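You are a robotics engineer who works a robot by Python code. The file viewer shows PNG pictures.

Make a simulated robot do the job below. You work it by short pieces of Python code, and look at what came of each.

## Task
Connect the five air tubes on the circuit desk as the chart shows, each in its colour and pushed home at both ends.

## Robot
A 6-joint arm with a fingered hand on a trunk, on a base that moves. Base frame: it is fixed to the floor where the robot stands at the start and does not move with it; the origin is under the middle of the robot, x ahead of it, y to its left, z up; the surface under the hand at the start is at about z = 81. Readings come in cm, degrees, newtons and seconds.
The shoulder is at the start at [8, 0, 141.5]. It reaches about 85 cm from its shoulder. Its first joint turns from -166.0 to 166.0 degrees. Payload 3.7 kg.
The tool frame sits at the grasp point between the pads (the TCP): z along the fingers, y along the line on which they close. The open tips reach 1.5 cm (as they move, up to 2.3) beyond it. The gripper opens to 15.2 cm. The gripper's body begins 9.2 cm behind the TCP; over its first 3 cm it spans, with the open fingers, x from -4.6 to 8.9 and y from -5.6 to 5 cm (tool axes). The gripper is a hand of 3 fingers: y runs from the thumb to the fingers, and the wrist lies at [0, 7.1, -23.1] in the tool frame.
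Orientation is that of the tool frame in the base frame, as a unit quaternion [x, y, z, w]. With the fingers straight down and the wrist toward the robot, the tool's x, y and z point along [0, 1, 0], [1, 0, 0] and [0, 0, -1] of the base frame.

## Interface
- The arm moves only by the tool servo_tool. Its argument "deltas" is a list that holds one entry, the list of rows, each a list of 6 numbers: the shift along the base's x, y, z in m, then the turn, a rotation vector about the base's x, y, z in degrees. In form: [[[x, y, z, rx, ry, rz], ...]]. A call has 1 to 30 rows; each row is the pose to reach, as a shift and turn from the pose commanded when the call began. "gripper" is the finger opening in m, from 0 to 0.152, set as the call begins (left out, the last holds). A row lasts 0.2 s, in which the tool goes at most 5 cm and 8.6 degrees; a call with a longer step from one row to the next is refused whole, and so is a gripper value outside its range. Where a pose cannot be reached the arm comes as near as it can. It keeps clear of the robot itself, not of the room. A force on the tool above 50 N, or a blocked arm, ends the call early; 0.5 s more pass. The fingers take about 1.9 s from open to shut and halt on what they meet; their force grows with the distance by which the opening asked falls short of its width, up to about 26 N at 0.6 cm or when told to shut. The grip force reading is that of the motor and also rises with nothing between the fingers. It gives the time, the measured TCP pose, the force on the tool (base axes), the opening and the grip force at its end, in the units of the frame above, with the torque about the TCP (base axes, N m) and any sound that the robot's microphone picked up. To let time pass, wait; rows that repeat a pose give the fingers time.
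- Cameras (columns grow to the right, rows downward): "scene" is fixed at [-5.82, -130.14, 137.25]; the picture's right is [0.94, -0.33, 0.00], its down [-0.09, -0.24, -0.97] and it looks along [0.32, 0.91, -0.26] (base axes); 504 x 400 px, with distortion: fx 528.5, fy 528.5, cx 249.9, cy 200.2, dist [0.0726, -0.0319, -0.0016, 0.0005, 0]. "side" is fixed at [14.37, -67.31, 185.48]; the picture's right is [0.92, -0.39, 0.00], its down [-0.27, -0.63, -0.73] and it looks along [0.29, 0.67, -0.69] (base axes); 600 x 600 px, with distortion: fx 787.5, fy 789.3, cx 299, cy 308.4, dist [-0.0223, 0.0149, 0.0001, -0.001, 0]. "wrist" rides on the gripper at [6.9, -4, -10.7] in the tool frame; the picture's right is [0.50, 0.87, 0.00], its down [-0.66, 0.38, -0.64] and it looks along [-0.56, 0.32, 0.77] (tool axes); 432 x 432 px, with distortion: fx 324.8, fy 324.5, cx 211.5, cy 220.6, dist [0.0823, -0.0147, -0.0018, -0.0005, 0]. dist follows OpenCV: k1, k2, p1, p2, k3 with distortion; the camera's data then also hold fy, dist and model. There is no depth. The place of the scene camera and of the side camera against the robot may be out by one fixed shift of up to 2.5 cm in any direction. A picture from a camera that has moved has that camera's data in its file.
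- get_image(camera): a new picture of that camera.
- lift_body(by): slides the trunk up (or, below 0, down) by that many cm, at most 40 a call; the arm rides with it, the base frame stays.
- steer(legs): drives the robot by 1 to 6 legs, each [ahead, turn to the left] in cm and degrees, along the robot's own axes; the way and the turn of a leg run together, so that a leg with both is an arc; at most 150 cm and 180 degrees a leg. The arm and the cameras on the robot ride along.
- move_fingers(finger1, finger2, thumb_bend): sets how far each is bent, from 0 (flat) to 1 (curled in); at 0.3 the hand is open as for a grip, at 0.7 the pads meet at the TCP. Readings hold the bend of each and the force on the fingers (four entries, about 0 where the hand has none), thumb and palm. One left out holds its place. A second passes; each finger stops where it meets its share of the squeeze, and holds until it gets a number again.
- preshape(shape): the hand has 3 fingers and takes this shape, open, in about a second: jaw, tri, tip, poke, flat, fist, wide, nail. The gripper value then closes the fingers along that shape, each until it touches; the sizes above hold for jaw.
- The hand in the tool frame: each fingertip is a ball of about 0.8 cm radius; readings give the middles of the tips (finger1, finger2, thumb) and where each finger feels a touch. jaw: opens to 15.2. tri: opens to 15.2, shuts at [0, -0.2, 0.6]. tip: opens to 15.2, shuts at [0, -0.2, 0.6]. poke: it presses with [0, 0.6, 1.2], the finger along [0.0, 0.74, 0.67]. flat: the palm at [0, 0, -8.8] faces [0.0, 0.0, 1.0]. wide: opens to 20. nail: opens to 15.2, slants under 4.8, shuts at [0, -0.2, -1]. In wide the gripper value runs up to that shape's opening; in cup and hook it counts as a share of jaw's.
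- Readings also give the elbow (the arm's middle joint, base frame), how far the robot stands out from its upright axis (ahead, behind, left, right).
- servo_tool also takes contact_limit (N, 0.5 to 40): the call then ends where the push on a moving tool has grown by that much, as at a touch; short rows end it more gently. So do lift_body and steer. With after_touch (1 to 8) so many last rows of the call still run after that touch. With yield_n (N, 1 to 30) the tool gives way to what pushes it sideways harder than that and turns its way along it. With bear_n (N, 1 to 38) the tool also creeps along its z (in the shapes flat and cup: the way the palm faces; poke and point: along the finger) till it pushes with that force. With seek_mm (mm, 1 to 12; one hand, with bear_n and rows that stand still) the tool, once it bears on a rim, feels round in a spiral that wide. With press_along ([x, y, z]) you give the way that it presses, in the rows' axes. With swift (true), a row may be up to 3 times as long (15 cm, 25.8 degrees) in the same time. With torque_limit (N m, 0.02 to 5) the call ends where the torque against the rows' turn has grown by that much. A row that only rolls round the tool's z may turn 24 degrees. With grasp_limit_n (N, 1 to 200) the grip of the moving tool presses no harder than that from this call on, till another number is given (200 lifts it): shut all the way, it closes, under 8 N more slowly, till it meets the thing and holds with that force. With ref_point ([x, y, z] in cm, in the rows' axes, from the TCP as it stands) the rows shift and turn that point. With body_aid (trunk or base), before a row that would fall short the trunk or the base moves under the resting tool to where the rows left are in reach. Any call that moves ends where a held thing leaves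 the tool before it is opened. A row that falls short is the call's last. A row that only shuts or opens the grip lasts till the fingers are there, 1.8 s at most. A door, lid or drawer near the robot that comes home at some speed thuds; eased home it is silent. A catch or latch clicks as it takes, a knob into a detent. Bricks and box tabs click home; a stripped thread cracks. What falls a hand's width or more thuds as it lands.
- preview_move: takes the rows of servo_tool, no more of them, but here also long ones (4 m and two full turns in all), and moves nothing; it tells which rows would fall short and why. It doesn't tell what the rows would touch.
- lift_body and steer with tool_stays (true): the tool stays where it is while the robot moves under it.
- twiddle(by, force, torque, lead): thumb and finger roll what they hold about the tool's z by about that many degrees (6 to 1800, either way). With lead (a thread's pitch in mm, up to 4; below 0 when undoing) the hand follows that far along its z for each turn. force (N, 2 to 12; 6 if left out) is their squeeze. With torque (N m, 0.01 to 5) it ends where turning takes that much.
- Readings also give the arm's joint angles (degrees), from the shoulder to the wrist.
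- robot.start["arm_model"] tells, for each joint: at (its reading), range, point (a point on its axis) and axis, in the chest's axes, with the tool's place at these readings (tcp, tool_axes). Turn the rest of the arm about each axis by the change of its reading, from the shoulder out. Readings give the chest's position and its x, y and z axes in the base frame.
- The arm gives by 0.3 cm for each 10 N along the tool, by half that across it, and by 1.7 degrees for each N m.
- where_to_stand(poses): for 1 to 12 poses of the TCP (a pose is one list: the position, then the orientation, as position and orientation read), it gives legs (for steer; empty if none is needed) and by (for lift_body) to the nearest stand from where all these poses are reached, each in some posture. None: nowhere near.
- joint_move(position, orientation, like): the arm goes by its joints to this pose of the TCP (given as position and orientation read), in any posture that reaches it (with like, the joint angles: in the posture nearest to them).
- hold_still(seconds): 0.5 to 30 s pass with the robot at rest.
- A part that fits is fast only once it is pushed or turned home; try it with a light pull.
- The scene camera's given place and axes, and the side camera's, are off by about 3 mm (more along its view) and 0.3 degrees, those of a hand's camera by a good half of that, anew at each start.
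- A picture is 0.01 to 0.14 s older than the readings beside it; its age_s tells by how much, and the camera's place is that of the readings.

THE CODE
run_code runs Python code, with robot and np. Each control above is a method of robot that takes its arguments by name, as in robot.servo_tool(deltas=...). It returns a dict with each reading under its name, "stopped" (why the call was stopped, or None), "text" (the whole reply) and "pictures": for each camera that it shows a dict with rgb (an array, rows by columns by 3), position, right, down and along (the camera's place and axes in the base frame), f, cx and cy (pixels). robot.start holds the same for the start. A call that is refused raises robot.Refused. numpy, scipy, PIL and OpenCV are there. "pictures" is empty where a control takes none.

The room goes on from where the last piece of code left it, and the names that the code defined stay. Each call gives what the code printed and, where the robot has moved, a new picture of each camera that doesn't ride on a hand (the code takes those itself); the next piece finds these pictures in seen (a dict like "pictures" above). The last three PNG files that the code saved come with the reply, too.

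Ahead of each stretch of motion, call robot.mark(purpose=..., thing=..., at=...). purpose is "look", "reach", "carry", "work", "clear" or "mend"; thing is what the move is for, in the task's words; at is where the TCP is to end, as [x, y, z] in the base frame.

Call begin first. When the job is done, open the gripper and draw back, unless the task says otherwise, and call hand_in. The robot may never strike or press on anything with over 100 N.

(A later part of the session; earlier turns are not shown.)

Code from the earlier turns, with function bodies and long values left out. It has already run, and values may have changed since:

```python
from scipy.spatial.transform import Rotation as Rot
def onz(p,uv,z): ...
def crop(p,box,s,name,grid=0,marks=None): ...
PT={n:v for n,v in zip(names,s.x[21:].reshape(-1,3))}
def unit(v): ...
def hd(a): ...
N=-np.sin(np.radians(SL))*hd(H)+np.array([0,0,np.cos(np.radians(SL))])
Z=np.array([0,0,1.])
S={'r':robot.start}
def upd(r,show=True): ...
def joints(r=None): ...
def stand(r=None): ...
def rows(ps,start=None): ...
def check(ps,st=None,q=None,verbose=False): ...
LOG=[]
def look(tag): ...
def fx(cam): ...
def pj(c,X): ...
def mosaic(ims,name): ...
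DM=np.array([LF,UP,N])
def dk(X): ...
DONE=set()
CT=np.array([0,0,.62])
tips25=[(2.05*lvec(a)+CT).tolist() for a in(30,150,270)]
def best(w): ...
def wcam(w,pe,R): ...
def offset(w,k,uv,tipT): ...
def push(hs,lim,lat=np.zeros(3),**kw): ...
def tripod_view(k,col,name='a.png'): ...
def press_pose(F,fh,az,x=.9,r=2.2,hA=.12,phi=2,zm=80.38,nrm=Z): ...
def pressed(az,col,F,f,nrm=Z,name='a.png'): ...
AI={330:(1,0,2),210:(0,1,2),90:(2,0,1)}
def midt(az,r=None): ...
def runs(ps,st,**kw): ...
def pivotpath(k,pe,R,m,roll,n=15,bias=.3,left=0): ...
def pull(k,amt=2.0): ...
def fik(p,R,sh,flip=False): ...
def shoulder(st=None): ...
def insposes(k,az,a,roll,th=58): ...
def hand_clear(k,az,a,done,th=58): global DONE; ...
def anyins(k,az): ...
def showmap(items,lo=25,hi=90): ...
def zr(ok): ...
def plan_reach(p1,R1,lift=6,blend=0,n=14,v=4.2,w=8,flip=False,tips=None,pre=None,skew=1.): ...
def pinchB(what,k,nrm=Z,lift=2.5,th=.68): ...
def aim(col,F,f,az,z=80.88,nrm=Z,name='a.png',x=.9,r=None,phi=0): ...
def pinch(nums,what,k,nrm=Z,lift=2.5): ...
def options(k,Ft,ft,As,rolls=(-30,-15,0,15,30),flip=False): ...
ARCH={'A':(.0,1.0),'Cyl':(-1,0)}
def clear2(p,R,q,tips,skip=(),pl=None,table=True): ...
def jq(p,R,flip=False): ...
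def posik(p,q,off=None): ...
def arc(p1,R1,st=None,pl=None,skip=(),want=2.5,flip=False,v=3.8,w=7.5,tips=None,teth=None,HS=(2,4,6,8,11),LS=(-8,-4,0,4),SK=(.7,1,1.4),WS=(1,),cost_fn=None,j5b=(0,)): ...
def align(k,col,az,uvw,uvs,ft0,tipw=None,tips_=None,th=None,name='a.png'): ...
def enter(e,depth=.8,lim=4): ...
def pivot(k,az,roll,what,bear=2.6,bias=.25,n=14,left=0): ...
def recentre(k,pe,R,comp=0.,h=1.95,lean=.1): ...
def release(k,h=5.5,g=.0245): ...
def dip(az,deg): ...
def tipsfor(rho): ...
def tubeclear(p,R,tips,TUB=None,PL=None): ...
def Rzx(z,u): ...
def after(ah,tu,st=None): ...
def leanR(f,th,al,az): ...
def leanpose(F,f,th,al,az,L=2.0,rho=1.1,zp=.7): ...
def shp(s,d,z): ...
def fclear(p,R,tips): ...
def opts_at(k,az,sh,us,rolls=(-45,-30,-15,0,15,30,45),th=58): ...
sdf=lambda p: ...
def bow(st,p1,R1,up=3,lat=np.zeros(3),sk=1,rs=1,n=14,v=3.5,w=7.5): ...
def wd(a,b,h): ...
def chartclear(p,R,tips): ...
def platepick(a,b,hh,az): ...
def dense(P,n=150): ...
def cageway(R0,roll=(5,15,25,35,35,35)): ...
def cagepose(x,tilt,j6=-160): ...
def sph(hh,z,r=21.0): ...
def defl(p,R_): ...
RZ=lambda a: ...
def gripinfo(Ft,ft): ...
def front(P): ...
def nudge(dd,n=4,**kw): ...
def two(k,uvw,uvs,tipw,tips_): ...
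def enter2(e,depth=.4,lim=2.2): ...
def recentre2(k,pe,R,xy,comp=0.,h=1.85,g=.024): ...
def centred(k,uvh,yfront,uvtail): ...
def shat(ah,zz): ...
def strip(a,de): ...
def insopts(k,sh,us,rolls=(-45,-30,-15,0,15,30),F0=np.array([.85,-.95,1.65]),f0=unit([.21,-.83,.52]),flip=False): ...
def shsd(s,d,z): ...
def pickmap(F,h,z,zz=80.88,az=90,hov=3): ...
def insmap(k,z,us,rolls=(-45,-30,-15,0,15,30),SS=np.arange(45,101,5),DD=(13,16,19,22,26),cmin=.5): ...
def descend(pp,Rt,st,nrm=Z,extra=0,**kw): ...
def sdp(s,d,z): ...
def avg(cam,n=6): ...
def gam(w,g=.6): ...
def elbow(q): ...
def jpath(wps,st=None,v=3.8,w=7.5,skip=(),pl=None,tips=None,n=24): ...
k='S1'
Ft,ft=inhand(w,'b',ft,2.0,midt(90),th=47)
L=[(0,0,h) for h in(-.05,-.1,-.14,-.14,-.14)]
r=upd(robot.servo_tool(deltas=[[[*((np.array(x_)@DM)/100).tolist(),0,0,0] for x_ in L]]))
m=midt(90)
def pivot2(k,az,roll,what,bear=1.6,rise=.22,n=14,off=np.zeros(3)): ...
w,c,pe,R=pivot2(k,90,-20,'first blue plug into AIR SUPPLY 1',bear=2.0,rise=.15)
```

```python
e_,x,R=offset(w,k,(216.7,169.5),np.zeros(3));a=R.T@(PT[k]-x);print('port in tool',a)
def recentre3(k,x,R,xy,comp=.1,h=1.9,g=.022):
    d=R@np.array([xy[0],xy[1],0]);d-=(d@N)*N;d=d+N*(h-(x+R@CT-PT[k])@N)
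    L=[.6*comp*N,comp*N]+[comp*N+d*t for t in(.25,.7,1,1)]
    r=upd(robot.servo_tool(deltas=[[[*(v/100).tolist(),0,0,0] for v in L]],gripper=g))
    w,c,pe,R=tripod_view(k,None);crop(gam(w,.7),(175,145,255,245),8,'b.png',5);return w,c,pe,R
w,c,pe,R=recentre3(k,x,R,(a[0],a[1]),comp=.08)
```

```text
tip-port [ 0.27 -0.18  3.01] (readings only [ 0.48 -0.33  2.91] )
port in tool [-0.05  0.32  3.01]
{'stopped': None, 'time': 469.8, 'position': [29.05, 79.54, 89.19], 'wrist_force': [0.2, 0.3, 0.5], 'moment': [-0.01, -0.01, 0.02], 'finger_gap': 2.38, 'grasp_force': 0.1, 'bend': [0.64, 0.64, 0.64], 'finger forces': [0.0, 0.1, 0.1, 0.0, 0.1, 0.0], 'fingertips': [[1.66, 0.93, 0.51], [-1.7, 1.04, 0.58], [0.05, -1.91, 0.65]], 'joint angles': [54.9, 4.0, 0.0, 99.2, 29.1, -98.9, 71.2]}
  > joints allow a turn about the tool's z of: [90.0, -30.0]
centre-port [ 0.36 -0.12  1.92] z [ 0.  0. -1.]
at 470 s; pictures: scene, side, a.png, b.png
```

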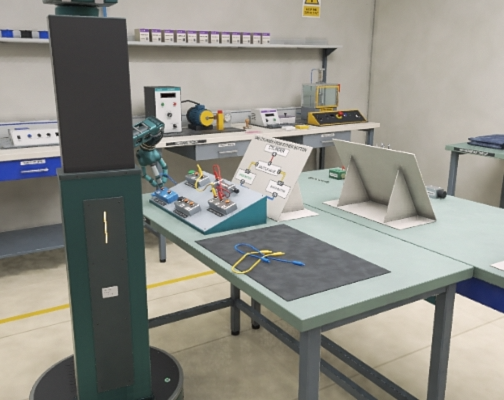

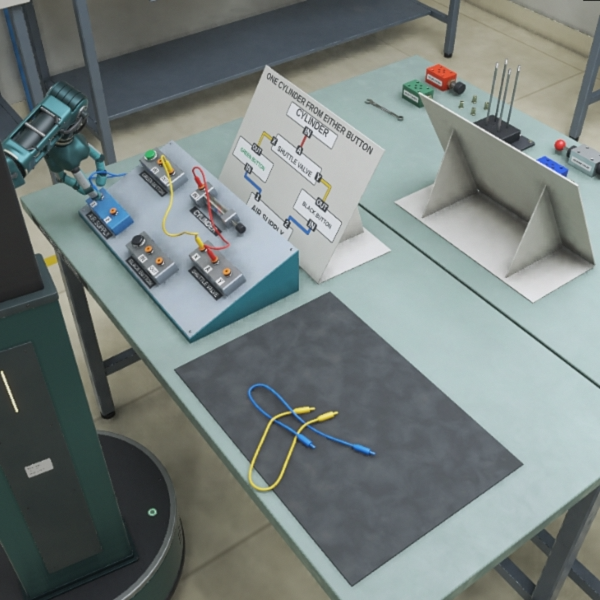

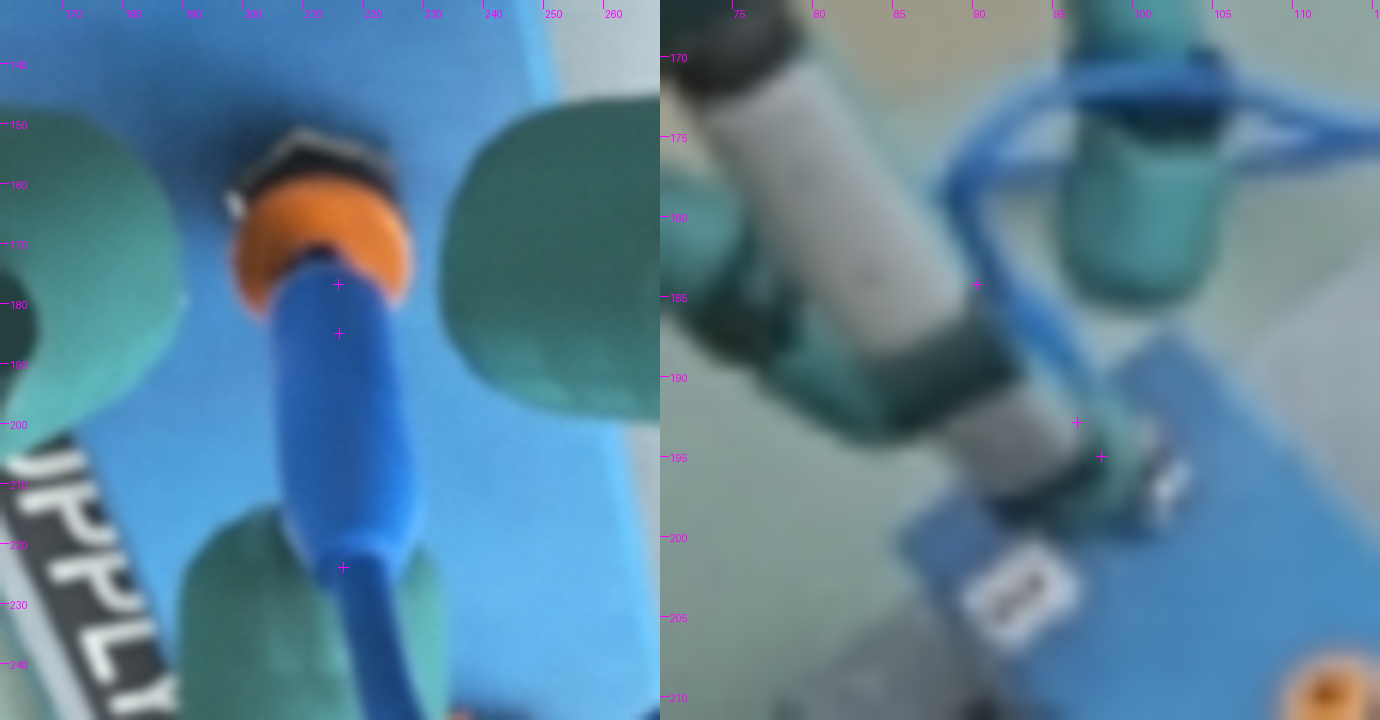

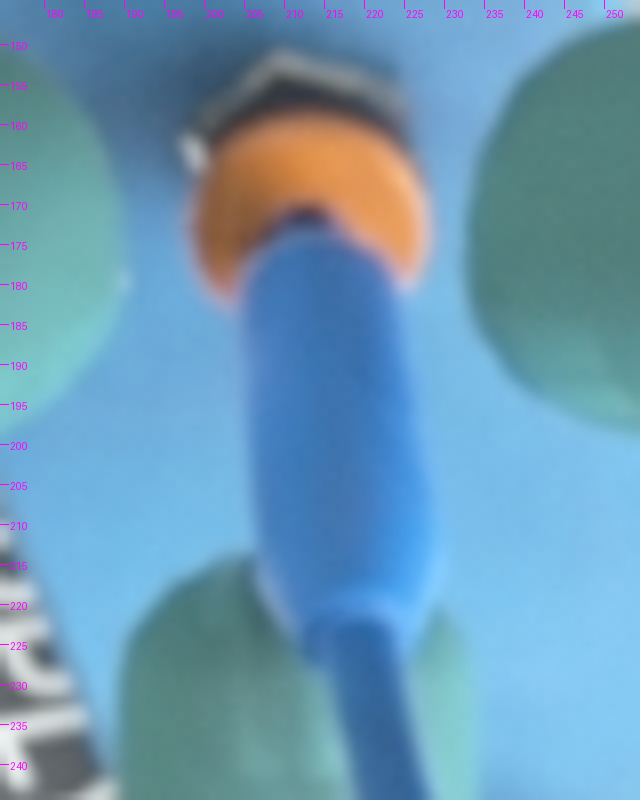

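```python
ax=centred(k,(213.2,173.5),172.6,(219.3,223.5))
e_,x,R=offset(w,k,(213.2,173.5),np.zeros(3));a=R.T@(PT[k]-x);print('port in tool',a)
```

```text
Traceback (most recent call last):
  File "code349", line 1, in <module>
    ax=centred(k,(213.2,173.5),172.6,(219.3,223.5))
  File "code263", line 3, in centred
    H_=onplane(c,uvh,PT[k],N)
  File "code2", line 23, in onplane
    o,d=ray(p,uv); return o+d*np.dot(np.array(P)-o,n)/np.dot(d,n)
        ~~~^^^^^^
TypeError: 'numpy.ndarray' object is not callable
at 470 s; pictures: none, as the robot has not moved
```

```python
import linecache,re
src=''.join(linecache.getlines('code2'));m_=re.search(r'def ray\(.*?(?=\n\S)',src,re.S);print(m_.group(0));exec(m_.group(0))
ax=centred(k,(213.2,173.5),172.6,(219.3,223.5))
e_,x,R=offset(w,k,(213.2,173.5),np.zeros(3));a=R.T@(PT[k]-x);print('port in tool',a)
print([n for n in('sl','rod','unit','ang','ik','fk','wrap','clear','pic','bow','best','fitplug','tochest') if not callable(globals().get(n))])
```

```text
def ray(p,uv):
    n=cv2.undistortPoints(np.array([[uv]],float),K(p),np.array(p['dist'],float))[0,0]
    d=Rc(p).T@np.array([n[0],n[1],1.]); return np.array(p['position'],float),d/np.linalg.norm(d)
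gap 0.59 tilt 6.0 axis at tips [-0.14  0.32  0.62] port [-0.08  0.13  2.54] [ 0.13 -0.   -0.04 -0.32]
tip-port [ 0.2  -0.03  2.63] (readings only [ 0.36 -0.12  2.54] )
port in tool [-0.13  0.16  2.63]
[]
at 470 s; pictures: none, as the robot has not moved
```

```python
sh=R@np.array([-.13,.27,0]);sh-=(sh@N)*N
r=upd(robot.servo_tool(deltas=[[[*(sh/100).tolist(),0,0,0]]*4],gripper=0,grasp_limit_n=200));print('force',np.array(r['mean force'])@DM.T)
w,c,pe,R=tripod_view(k,None)
```

```text
{'stopped': None, 'time': 471.1, 'position': [29.3, 79.3, 89.2], 'wrist_force': [-1.0, -0.5, -0.9], 'moment': [-0.03, 0.01, -0.01], 'finger_gap': 0.61, 'grasp_force': 16.9, 'bend': [0.69, 0.69, 0.69], 'finger forces': [7.4, 9.7, 0.0, 0.0, 9.1, 0.0], 'fingertips': [[1.02, 0.61, 0.55], [-0.91, 0.53, 0.57], [0.01, -0.97, 0.56]], 'joint angles': [55.4, 4.0, 0.0, 99.2, 29.2, -99.2, 70.8]}
  > mean force: [-0.18, 0.05, -0.17]
  > touch: [[0.52, 0.26, 0.51], [-0.43, 0.32, 0.63], [0.01, -0.52, 0.59]]
  > joints allow a turn about the tool's z of: [90.0, -30.0]
force [ 0.09 -0.21 -0.1 ]
centre-port [0.12 0.   1.81] z [ 0. -0. -1.]
at 471 s; pictures: scene, side, a.png
```

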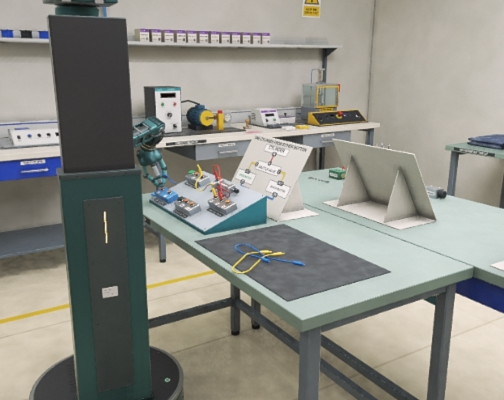

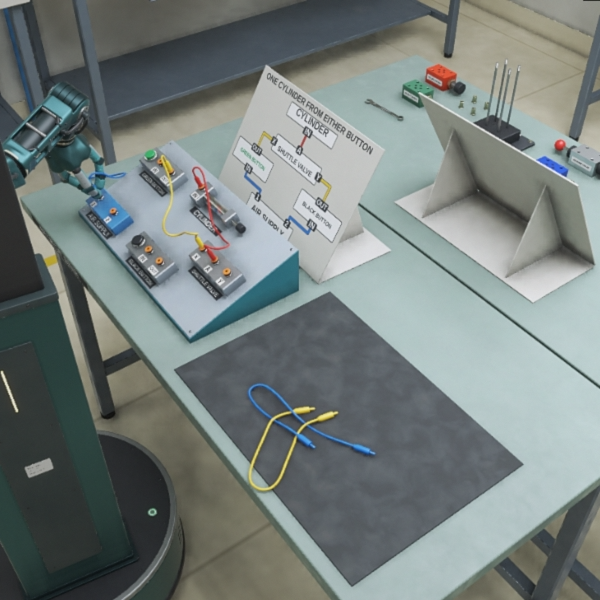

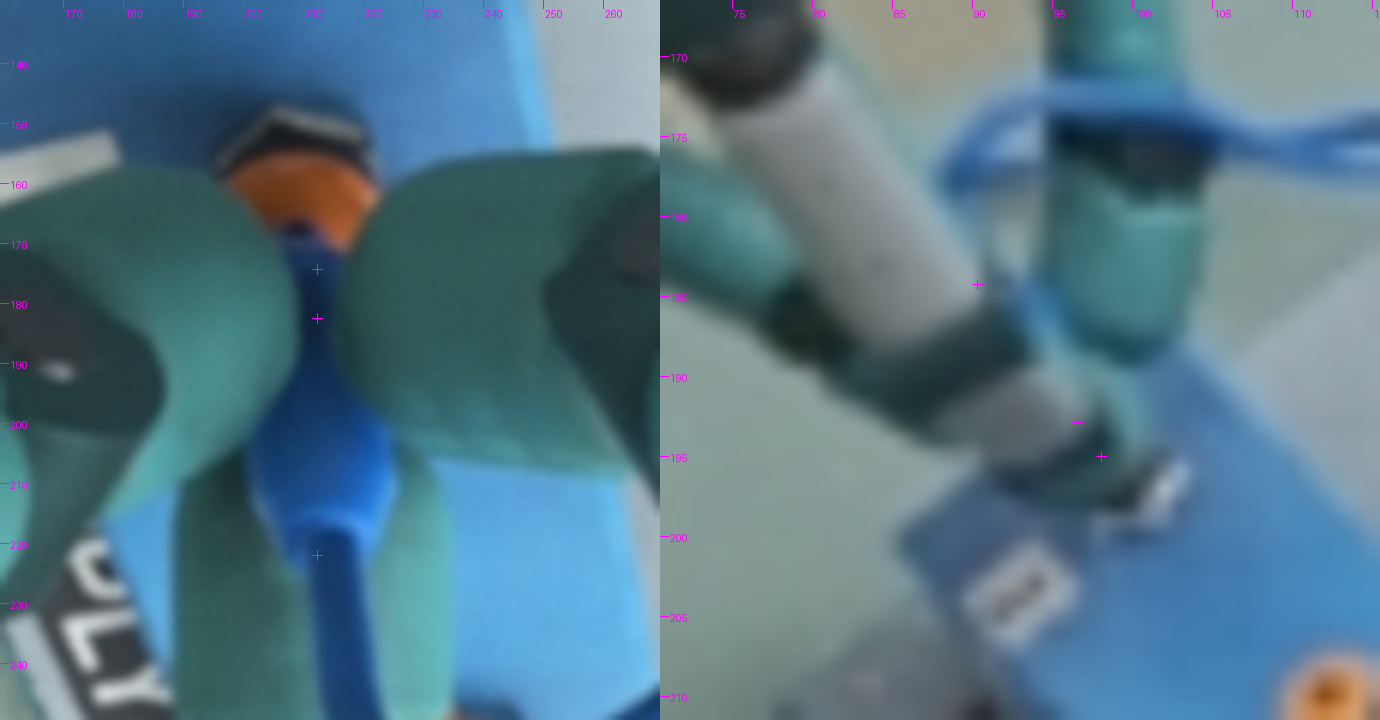

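```python
lat=R@np.array([0,-.1,0]);lat-=(lat@N)*N
r=push([-.05,-.3,-.7,-1.1,-1.5,-1.8,-2,-2],26,lat);print('force',np.array(r['wrist_force'])@DM.T)
w,c,pe,R=tripod_view(k,None)
```

```text
{'stopped': None, 'time': 472.8, 'position': [29.29, 79.44, 88.25], 'wrist_force': [-7.9, -3.5, 22.1], 'moment': [-0.09, 0.0, -0.05], 'finger_gap': 0.68, 'grasp_force': 26.2, 'bend': [0.7, 0.7, 0.69], 'finger forces': [27.3, 29.2, 0.0, 0.0, 28.4, 0.0], 'fingertips': [[0.9, 0.46, 0.52], [-0.91, 0.53, 0.57], [0.0, -0.84, 0.55]], 'joint angles': [55.4, 4.6, 0.0, 96.3, 29.1, -96.9, 69.5]}
  > touch: [[0.5, 0.4, 0.51], [-0.39, 0.28, 0.45], [0.01, -0.41, 0.53]]
  > joints allow a turn about the tool's z of: [90.0, -40.0]
  > heard: snap
force [-1.63 -0.41 23.67]
centre-port [ 0.25 -0.18  1.  ] z [ 0.01  0.01 -1.  ]
at 473 s; pictures: scene, side, a.png
```

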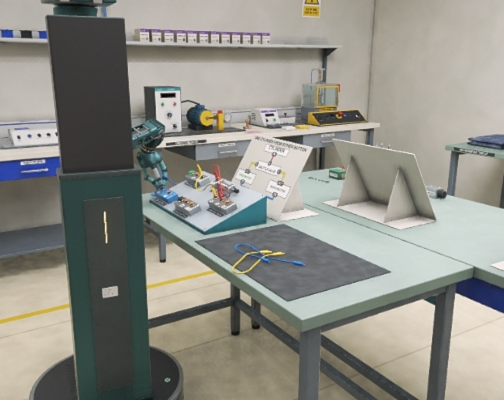

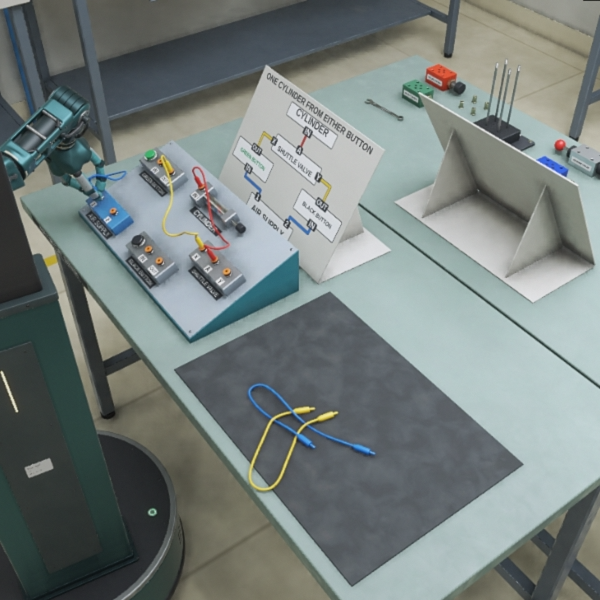

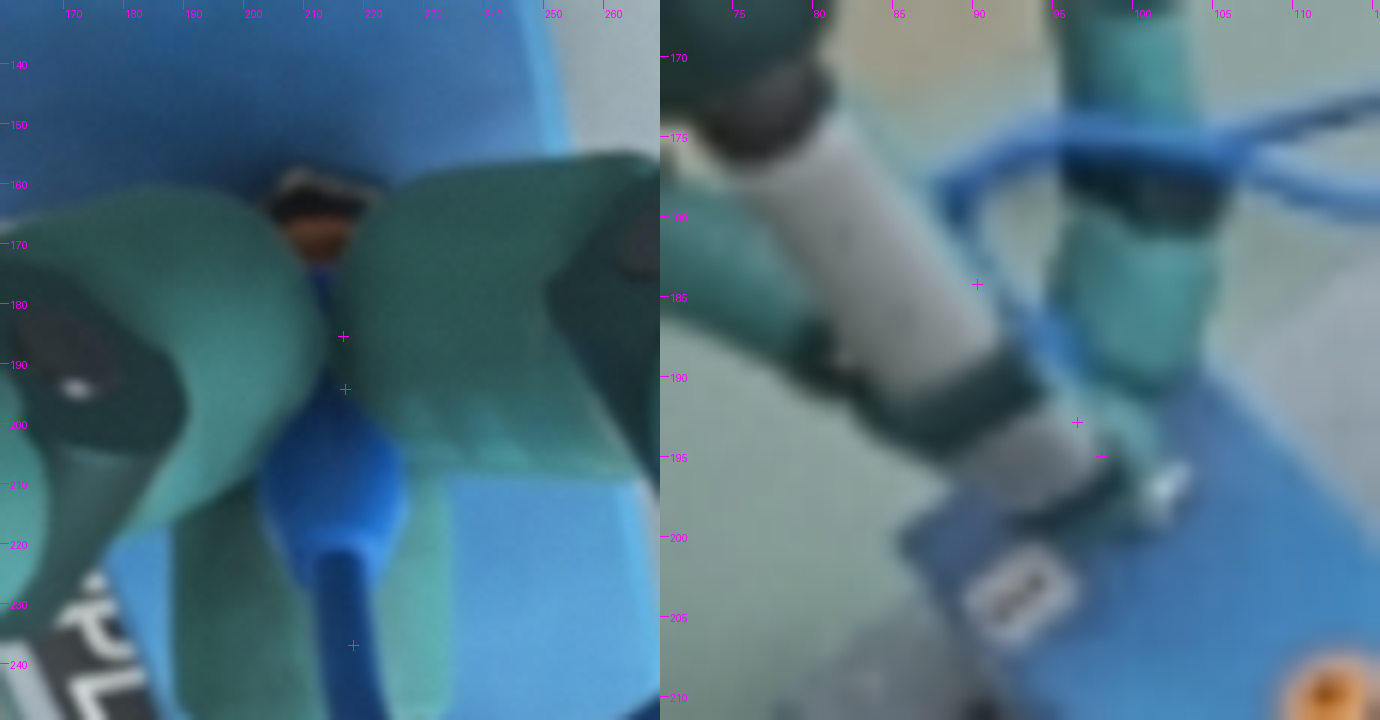

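```python
r=pull(k,1.55);print(np.array(r['mean force'])@DM.T)
```

```text
{'stopped': None, 'time': 474.5, 'position': [29.39, 79.4, 88.65], 'wrist_force': [1.4, -1.2, 0.0], 'moment': [-0.05, -0.01, -0.03], 'finger_gap': 0.6, 'grasp_force': 22.6, 'bend': [0.69, 0.69, 0.69], 'finger forces': [19.0, 20.7, 0.0, 0.1, 18.4, 0.1], 'fingertips': [[1.03, 0.61, 0.56], [-0.91, 0.53, 0.57], [-0.02, -0.82, 0.61]], 'joint angles': [55.3, 4.3, 0.0, 97.6, 29.2, -98.2, 70.4]}
  > mean force: [1.41, -0.78, -0.16]
  > touch: [[0.51, 0.28, 0.51], [-0.44, 0.3, 0.58], [0.0, -0.43, 0.49]]
  > joints allow a turn about the tool's z of: [90.0, -30.0]
[-1.48  1.03 -0.37] travel 0.34562914106727693
[-1.08  1.07 -0.56]
at 474 s; pictures: scene, side
```

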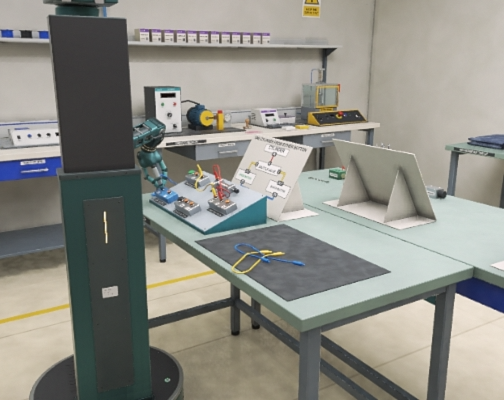

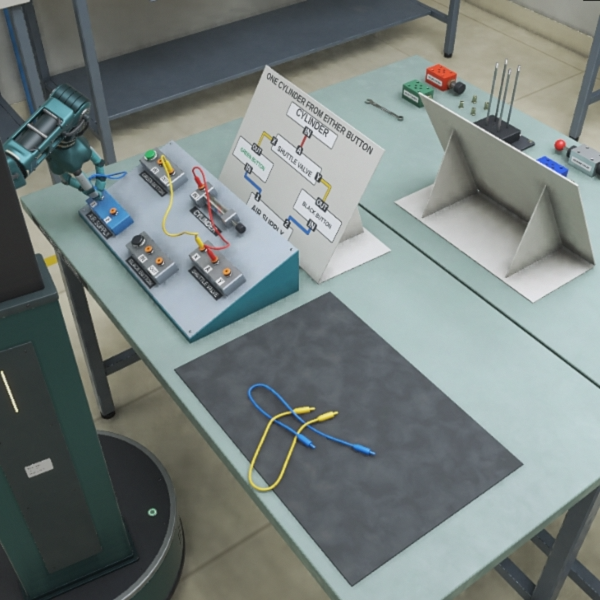

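```python
r=upd(robot.servo_tool(deltas=[[[*(h*N/100).tolist(),0,0,0] for h in(.25,.45,.45,.45)]]),False);Fm=np.array(r['mean force'])@DM.T;print(Fm)
if Fm[2]<-3.5:
    r=release(k,5.0);DONE.add(k);ARCH[k]=(.3,.9)
    w=look('S1 done');sd_=avg('side',3)
    mosaic([crop(sd_,(20,120,170,240),6,None,10),crop(gam(w,.8),(0,0,432,432),1.8,None,20)],'b.png')
```

```text
[-0.16  0.4  -6.31]
{'stopped': None, 'time': 477.2, 'position': [27.51, 78.9, 93.46], 'wrist_force': [-0.3, 0.6, -1.0], 'moment': [0.01, 0.01, -0.03], 'finger_gap': 2.53, 'grasp_force': 0.1, 'bend': [0.64, 0.64, 0.63], 'finger forces': [0.0, 0.0, 0.0, 0.1, 0.0, 0.0], 'fingertips': [[1.76, 0.98, 0.58], [-1.8, 0.99, 0.55], [-0.04, -2.04, 0.58]], 'joint angles': [54.1, 2.9, 0.0, 110.4, 30.4, -107.3, 77.1]}
  > joints allow a turn about the tool's z of: [90.0, -10.0]
at 477 s; pictures: scene, side, b.png
```

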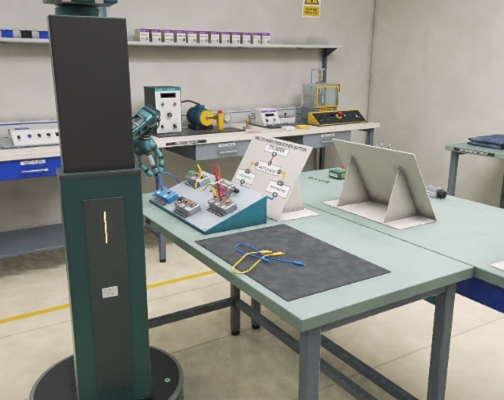

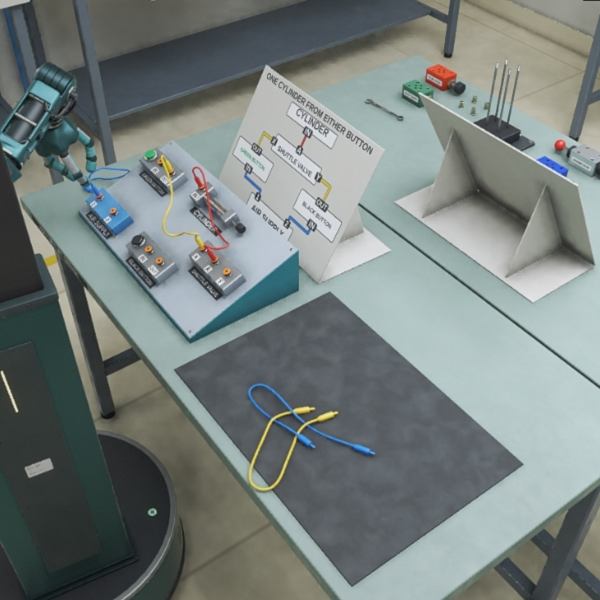

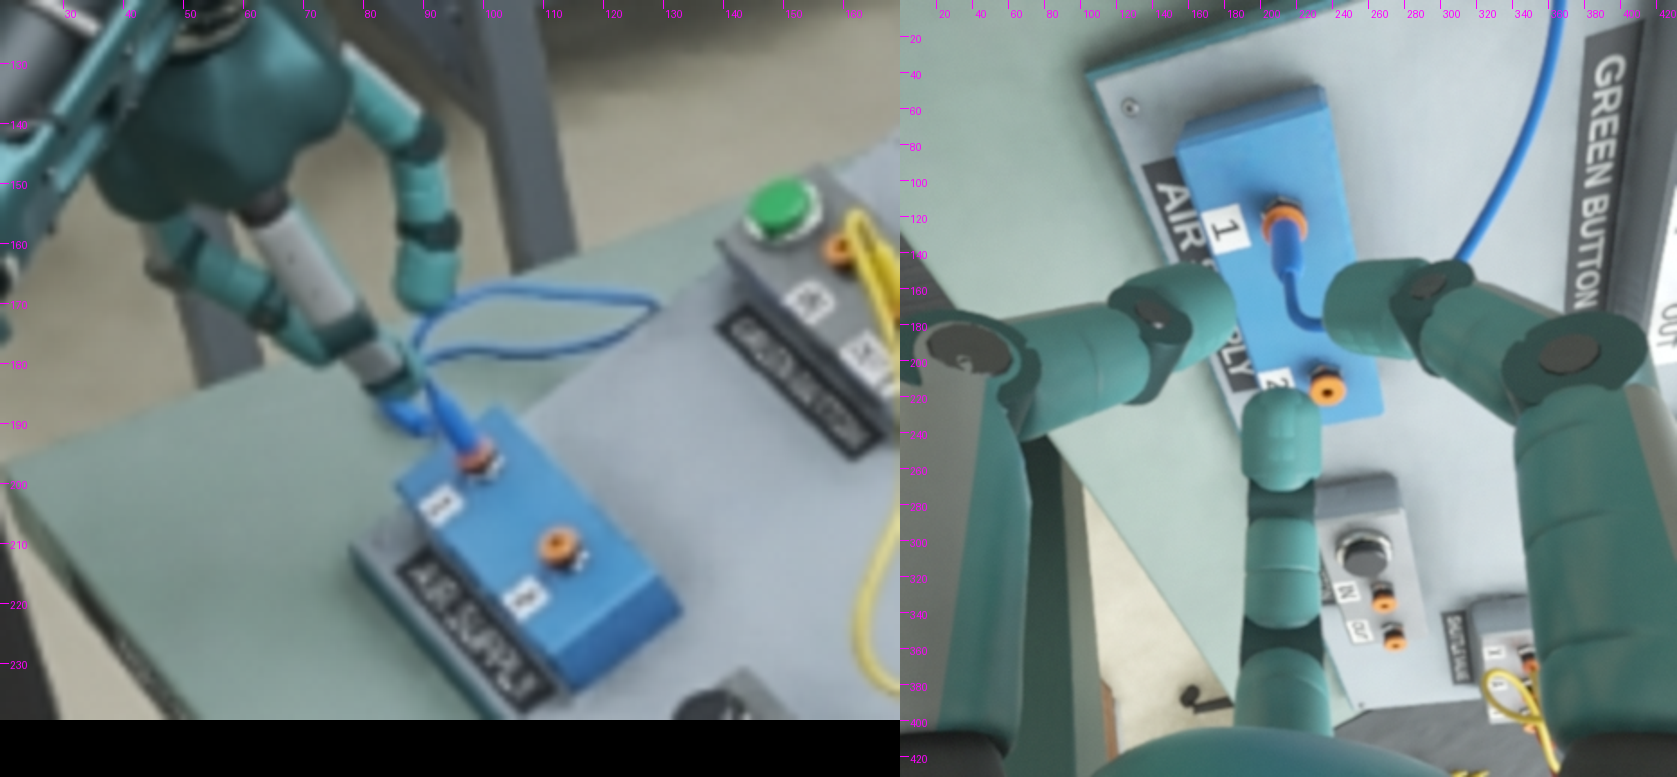

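```python
sd_=avg('side',8)
crop(gam(sd_,.8),(72,160,134,200),22,'a.png',2)
```

```text
at 477 s; pictures: a.png
```

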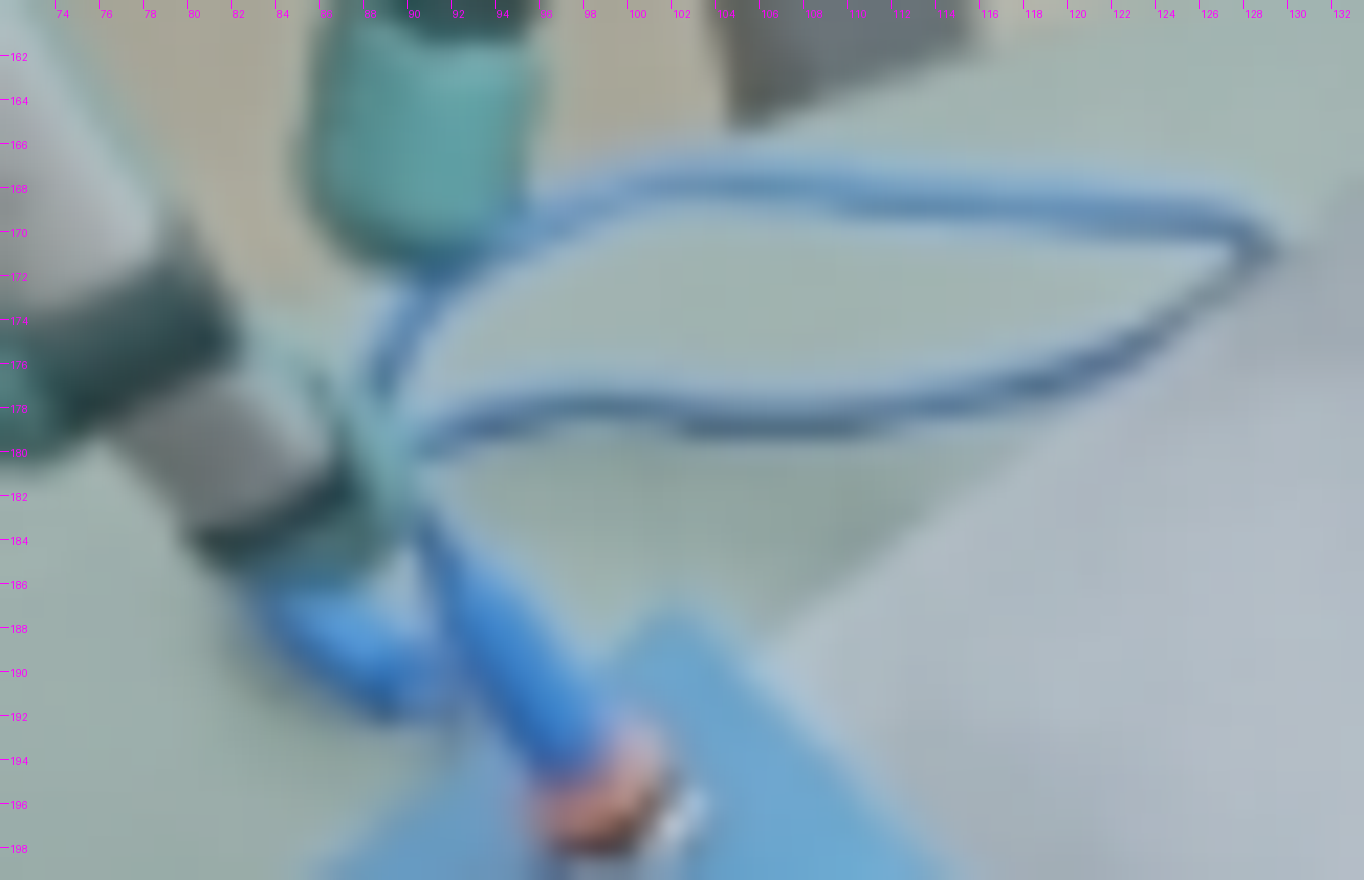

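```python
FP=onz(sd_,(90,190.7),80.58);TP=onz(sd_,(82.3,185.5),80.58);fP=unit(FP-TP);print(np.round(sdf(FP),1),np.round(sdf(TP),1),np.degrees(np.arctan2(fP[1],fP[0])),np.linalg.norm(FP-TP))
print([np.round(sdf(onz(sd_,uv,80.3)),1).tolist() for uv in((91,179.5),(98,177.5),(108,178.5))])
for D in(0,5,8,11,14):
  for zz in(143.8,140):
    sh=shat(D,zz);o=[]
    for h_ in(-50,-65,-80):
        p,Rr=press_pose(FP,hd(h_),90,r=2.05,zm=80.08,phi=0);q=fik(p,Rr,sh)[0];q2=fik(p+3.5*Z,Rr,sh)[0];o.append('%d:%.0f/%.0f/%.0f'%(h_,q[2],q2[4],q[5]))
    print(D,zz,np.round(sdf(sh),1),o,'Gin',[o_ for o_ in insopts('Gin',sh,range(135,181,15),rolls=(-45,-30,-15),F0=Ft,f0=ft)])
p,Rr=press_pose(FP,fP,90,r=2.05,zm=80.08,phi=0);print(clear2(p,Rr,joints(),tips25,table=False))
sc_=fx('scene');print('left leg',[np.round(sdf(onz(sd_,uv,0)),1) for uv in((108,415),)])
```

```text
[122.7 -15.2] [125.7 -14.6] -66.82131128526473 3.0820687664708926
[[127.2, -17.5], [127.0, -19.2], [125.2, -21.0]]
0 143.8 [92.2 20. ] ['-50:nan/-86/nan', '-65:nan/nan/nan', '-80:nan/nan/nan'] Gin ['u135 j3=79 j6=85 r(-45, -15) c1.0', 'u150 j3=86 j6=68 r(-45, -15) c1.6', 'u165 j3=91 j6=50 r(-45, -30) c1.1', 'u180 j3=95 j6=30 r(-45, -45) c0.7']
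0 140 [92.2 20. ] ['-50:25/-99/-59', '-65:nan/-101/nan', '-80:nan/nan/nan'] Gin ['u135 j3=87 j6=82 r(-45, -15) c1.0', 'u150 j3=93 j6=66 r(-45, -30) c1.6', 'u165 j3=99 j6=48 r(-45, -45) c1.1']
5 143.8 [97.2 19.2] ['-50:37/-96/-62', '-65:nan/-100/nan', '-80:nan/-101/nan'] Gin ['u135 j3=88 j6=79 r(-45, -15) c1.0', 'u150 j3=93 j6=62 r(-45, -30) c1.6', 'u165 j3=98 j6=43 r(-45, -45) c1.1']
5 140 [97.2 19.2] ['-50:54/-104/-70', '-65:44/-109/-56', '-80:33/-113/-42'] Gin ['u135 j3=95 j6=76 r(-45, -15) c1.0', 'u150 j3=101 j6=60 r(-45, -30) c1.6', 'u165 j3=105 j6=41 r(-45, -45) c1.1']
8 143.8 [100.1  18.8] ['-50:51/-98/-68', '-65:41/-104/-54', '-80:26/-108/-40'] Gin ['u135 j3=92 j6=75 r(-45, -15) c1.0', 'u150 j3=97 j6=58 r(-45, -30) c1.6', 'u165 j3=101 j6=38 r(-45, -45) c1.1']
8 140 [100.1  18.8] ['-50:64/-105/-74', '-65:56/-111/-61', '-80:48/-117/-47'] Gin ['u135 j3=100 j6=73 r(-45, -30) c1.0', 'u150 j3=105 j6=56 r(-45, -45) c1.6']
11 143.8 [103.1  18.3] ['-50:60/-99/-72', '-65:52/-105/-59', '-80:44/-110/-46'] Gin ['u135 j3=96 j6=71 r(-45, -15) c1.0', 'u150 j3=100 j6=53 r(-45, -30) c1.6', 'u165 j3=103 j6=33 r(-45, -45) c1.1']
11 140 [103.1  18.3] ['-50:71/-105/-78', '-65:65/-112/-65', '-80:59/-118/-52'] Gin ['u135 j3=104 j6=69 r(-45, -30) c1.0', 'u150 j3=108 j6=51 r(-45, -45) c1.6']
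14 143.8 [106.1  17.8] ['-50:67/-98/-76', '-65:61/-106/-63', '-80:54/-112/-51'] Gin ['u135 j3=99 j6=66 r(-45, -30) c1.0', 'u150 j3=103 j6=48 r(-45, -45) c1.6']
14 140 [106.1  17.8] ['-50:78/-105/-82', '-65:72/-112/-69', '-80:66/-119/-56'] Gin ['u135 j3=107 j6=64 r(-45, -30) c1.0', 'u150 j3=110 j6=46 r(-45, -45) c1.6']
(np.float64(2.1358874856399765), 'box5')
left leg [array([126.8,  -7.1])]
at 477 s; pictures: none, as the robot has not moved
```

```python
p_,R_=press_pose(FP,fP,90,x=.95,r=2.07,zm=80.08,phi=0)
robot.mark(purpose='reach',thing='second plug of the first blue tube',at=(p_+2.4*Z).tolist())
r=upd(robot.steer(legs=[[8.5,0]],tool_stays=True));print(stand(),np.round(sdf(shoulder()),1))
w=look('after steer');st=best(w)
ps,st_=arc(p_+2.8*Z,R_,st=st,tips=tips25,HS=(3,5,7),LS=(-6,-3,0),SK=(.7,1,1.4),WS=(.8,1,1.3),j5b=(0,8,16))
print(robot.preview_move(deltas=[rows(ps,st_)])['text']);print([np.round(sdf(p),0).tolist()+[round(p[2])] for p,Rr in ps[::2]])
```

```text
{'stopped': None, 'time': 479.6, 'position': [27.49, 78.85, 93.58], 'wrist_force': [1.0, -0.5, 0.0], 'moment': [0.02, -0.05, 0.0], 'finger_gap': 2.53, 'grasp_force': 0.1, 'bend': [0.64, 0.64, 0.63], 'finger forces': [0.1, 0.0, 0.0, 0.0, 0.0, 0.1], 'fingertips': [[1.76, 0.98, 0.58], [-1.8, 0.99, 0.55], [-0.04, -2.04, 0.58]], 'joint angles': [69.1, -3.7, 0.0, 117.8, 32.1, -115.3, 65.0]}
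(2.21, 54.08, np.float64(94.16317474764698), 143.72) [100.7  18.7]
qa [  69.   -4.  118.   32. -115.   65.] qb [  38.   27.   54.  -34. -103.  -59.] bow 3 -6 1 1.3 0 len 21 cost 21
[(0.1, 'archS1'), (1.0, 'archS1'), (1.6, 'archS1'), (2.1, 'archS1'), (2.5, 'archS1'), (2.7, 'archS1'), (2.6, 'archS1'), (2.7, 'archS1'), (3.3, 'archS1'), (3.8, 'archS1'), (4.2, 'archS1'), (2.8, 'archS1'), (2.6, 'archS1'), (2.7, 'table')]
rows 23 worst 0.05 maxstep 10.0 min [  38.  -13.   54.  -34. -115.  -59.] max [  69.   27.  124.   32. -103.   65.] end [  38.   27.   54.  -34. -103.  -59.]
[[41, -8, 7], [43, -10, 7], [44, -11, 7], [46, -12, 7], [47, -12, 7], [48, -12, 6], [49, -11, 4], [51, -10, 2], [52, -9, 0], [53, -8, -1], [53, -7, -3], [53, -7, -3]]
every row is in reach
fingertips at the last pose, as now bent (base frame): [[27.3, 92.3, 84.1], [30.6, 93.7, 84.1], [30.1, 90.1, 84.1]]
[[112.0, -10.0, 94], [113.0, -8.0, 94], [115.0, -7.0, 93], [116.0, -7.0, 93], [117.0, -7.0, 92], [118.0, -7.0, 91], [120.0, -8.0, 90], [121.0, -10.0, 89], [122.0, -11.0, 87], [123.0, -13.0, 86], [123.0, -14.0, 85], [124.0, -15.0, 85]]
at 480 s; pictures: scene, side
```

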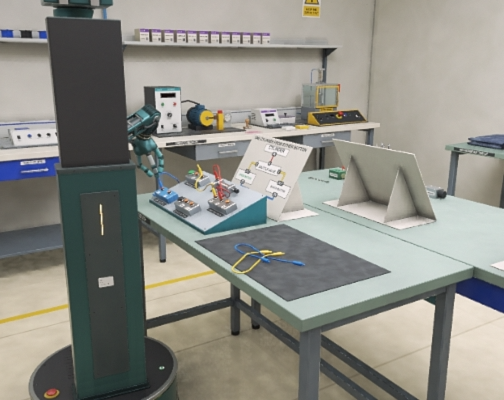

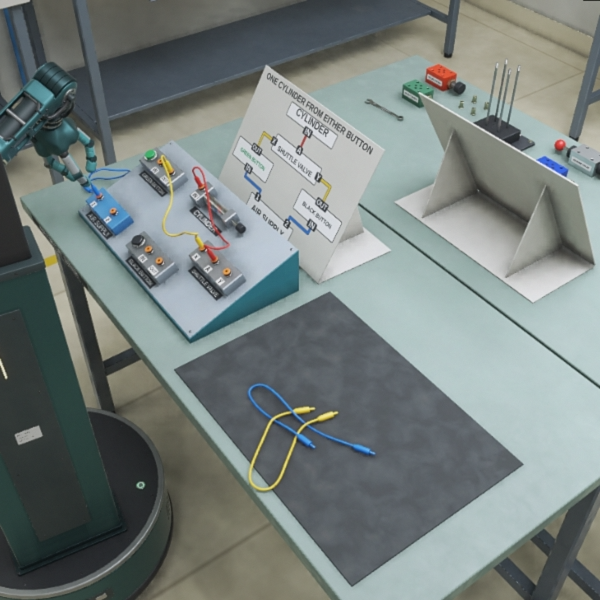

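```python
ps,st_=arc(p_+2.8*Z,R_,st=st,tips=tips25,HS=(3,4),LS=(-6,-4),SK=(1,),WS=(1,1.3),j5b=(8,))
r=runs(ps,st_)
w=look('hover');pe,R=best(w);c=wcam(w,pe,R);crop(gam(w,.8),(80,40,380,340),3.4,'a.png',10,marks=pj(c,np.array([FP,TP])))
```

```text
qa [  69.   -4.  118.   32. -115.   65.] qb [  38.   27.   54.  -34. -103.  -59.] bow 3 -6 1 1.3 8 len 21 cost 22
[(0.1, 'archS1'), (1.0, 'archS1'), (1.7, 'archS1'), (2.1, 'archS1'), (2.5, 'archS1'), (2.8, 'archS1'), (2.7, 'archS1'), (2.7, 'archS1'), (3.2, 'archS1'), (3.6, 'archS1'), (4.0, 'box0'), (2.7, 'archS1'), (2.6, 'archS1'), (2.7, 'table')]
rows 24 worst 0.0 maxstep 10.0 min [  38.  -17.   54.  -34. -115.  -59.] max [  69.   27.  125.   32. -101.   65.] end [  38.   27.   54.  -34. -103.  -59.]
[[41, -8, 7], [43, -10, 7], [44, -11, 8], [46, -12, 7], [47, -12, 7], [48, -12, 6], [49, -11, 5], [50, -10, 3], [51, -9, 1], [52, -8, -1], [53, -8, -2], [53, -7, -3]]
{'stopped': None, 'time': 484.9, 'position': [29.28, 91.99, 84.53], 'wrist_force': [0.6, -0.3, -0.8], 'moment': [0.01, -0.01, -0.02], 'finger_gap': 2.53, 'grasp_force': 0.0, 'bend': [0.64, 0.64, 0.63], 'finger forces': [0.1, 0.0, 0.0, 0.1, 0.0, 0.0], 'fingertips': [[1.76, 0.98, 0.58], [-1.8, 0.99, 0.55], [-0.04, -2.04, 0.58]], 'joint angles': [38.4, 27.6, 0.0, 53.4, -33.8, -102.8, -58.7]}
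  > joints allow a turn about the tool's z of: [240.0, -110.0]
at 485 s; pictures: scene, side, a.png
```

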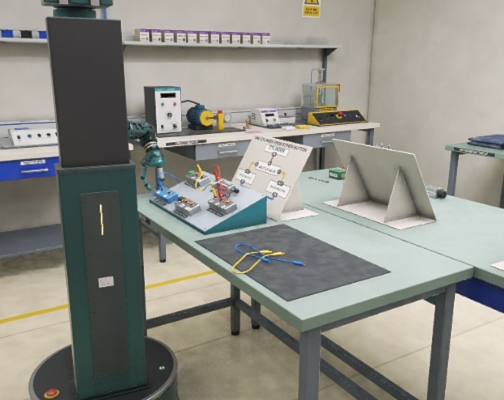

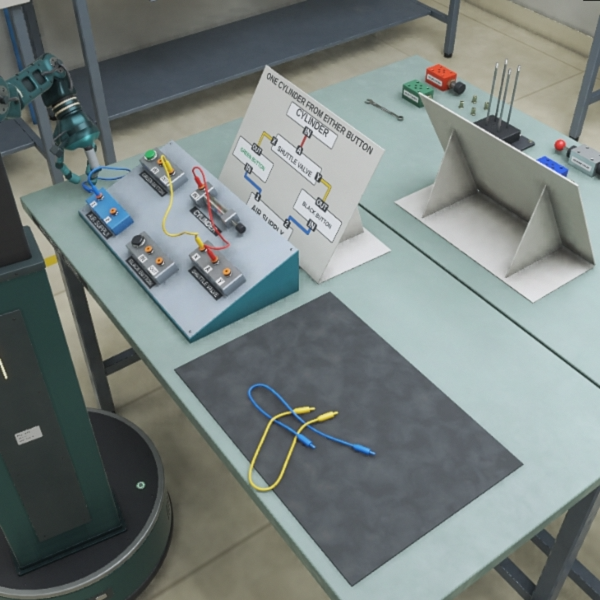

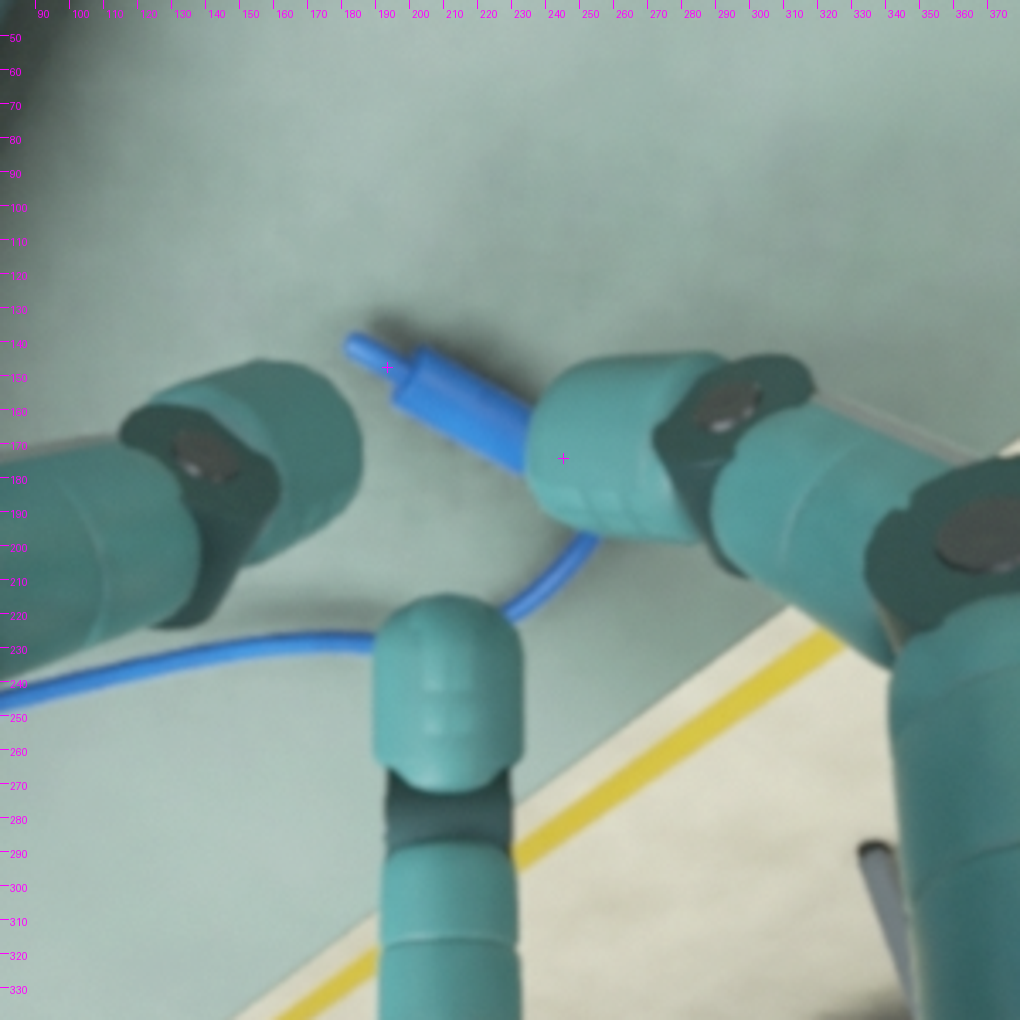

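```python
a_=onz(c,(200,150.5),80.58);b_=onz(c,(232,168),80.58)
F_,f_,pp_,Rt,st_=aim('b',a_,unit(a_-b_),90,z=80.58,phi=0,x=.95,r=2.06)
tips=pp_+np.array(S['r']['fingertips'])@Rt.T
for z_ in(80.3,80.8):
    T=np.array([onz(c,uv,z_) for uv in((254,198),(243,210),(230,220),(210,227),(188,229),(160,228))]);print(z_,((T-F_)@np.array([f_,np.cross(Z,f_)]).T).round(1).tolist(),np.linalg.norm(T-tips[1],axis=1).round(1))
```

```text
F [29.54 91.34 80.58] f [ 34.83 -93.74   0.03] head -69.6 rms 0.27 {}
shift [-0.1   0.34 -2.68] turn [-0.03  0.   -2.88]
80.3 [[-4.3, 1.0], [-4.3, 2.1], [-4.1, 3.1], [-3.4, 4.2], [-2.3, 5.1], [-0.8, 5.9]] [2.5 2.4 2.6 2.9 3.4 4.4]
80.8 [[-4.0, 0.8], [-4.0, 1.8], [-3.8, 2.8], [-3.1, 3.8], [-2.1, 4.7], [-0.7, 5.5]] [2.2 2.  2.  2.3 2.9 4. ]
at 485 s; pictures: a.png
```

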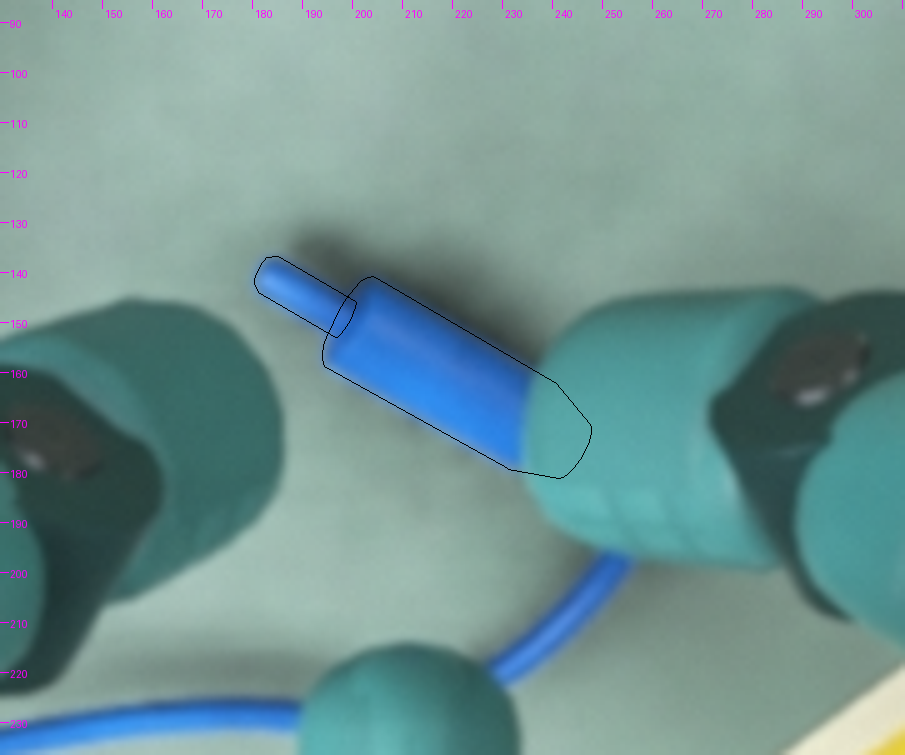

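```python
robot.mark(purpose='reach',thing='second plug of the first blue tube',at=pp_.tolist())
r=descend(pp_,Rt,st_)
pressed(90,'b',F_,f_)
```

```text
{'stopped': None, 'time': 487.2, 'position': [29.13, 92.18, 81.63], 'wrist_force': [1.4, 0.3, 0.9], 'moment': [-0.01, -0.03, 0.0], 'finger_gap': 2.45, 'grasp_force': 0.0, 'bend': [0.64, 0.64, 0.63], 'finger forces': [0.0, 0.0, 0.1, 0.0, 1.9, 0.1], 'fingertips': [[1.76, 0.98, 0.58], [-1.8, 0.99, 0.55], [-0.02, -2.02, 0.65]], 'joint angles': [38.3, 32.3, 0.0, 38.1, -31.8, -95.4, -50.4]}
  > touch: [-, -, [0.1, -1.82, 1.22]]
  > joints allow a turn about the tool's z of: [20.0, -110.0]
moved 0.19 -0.08 yaw -3.1
  ahead -2.13 left -1.76 h 0.96
  ahead -2.15 left 1.80 h 1.00
  ahead 0.86 left 0.02 h 0.90
at 487 s; pictures: scene, side, a.png
```

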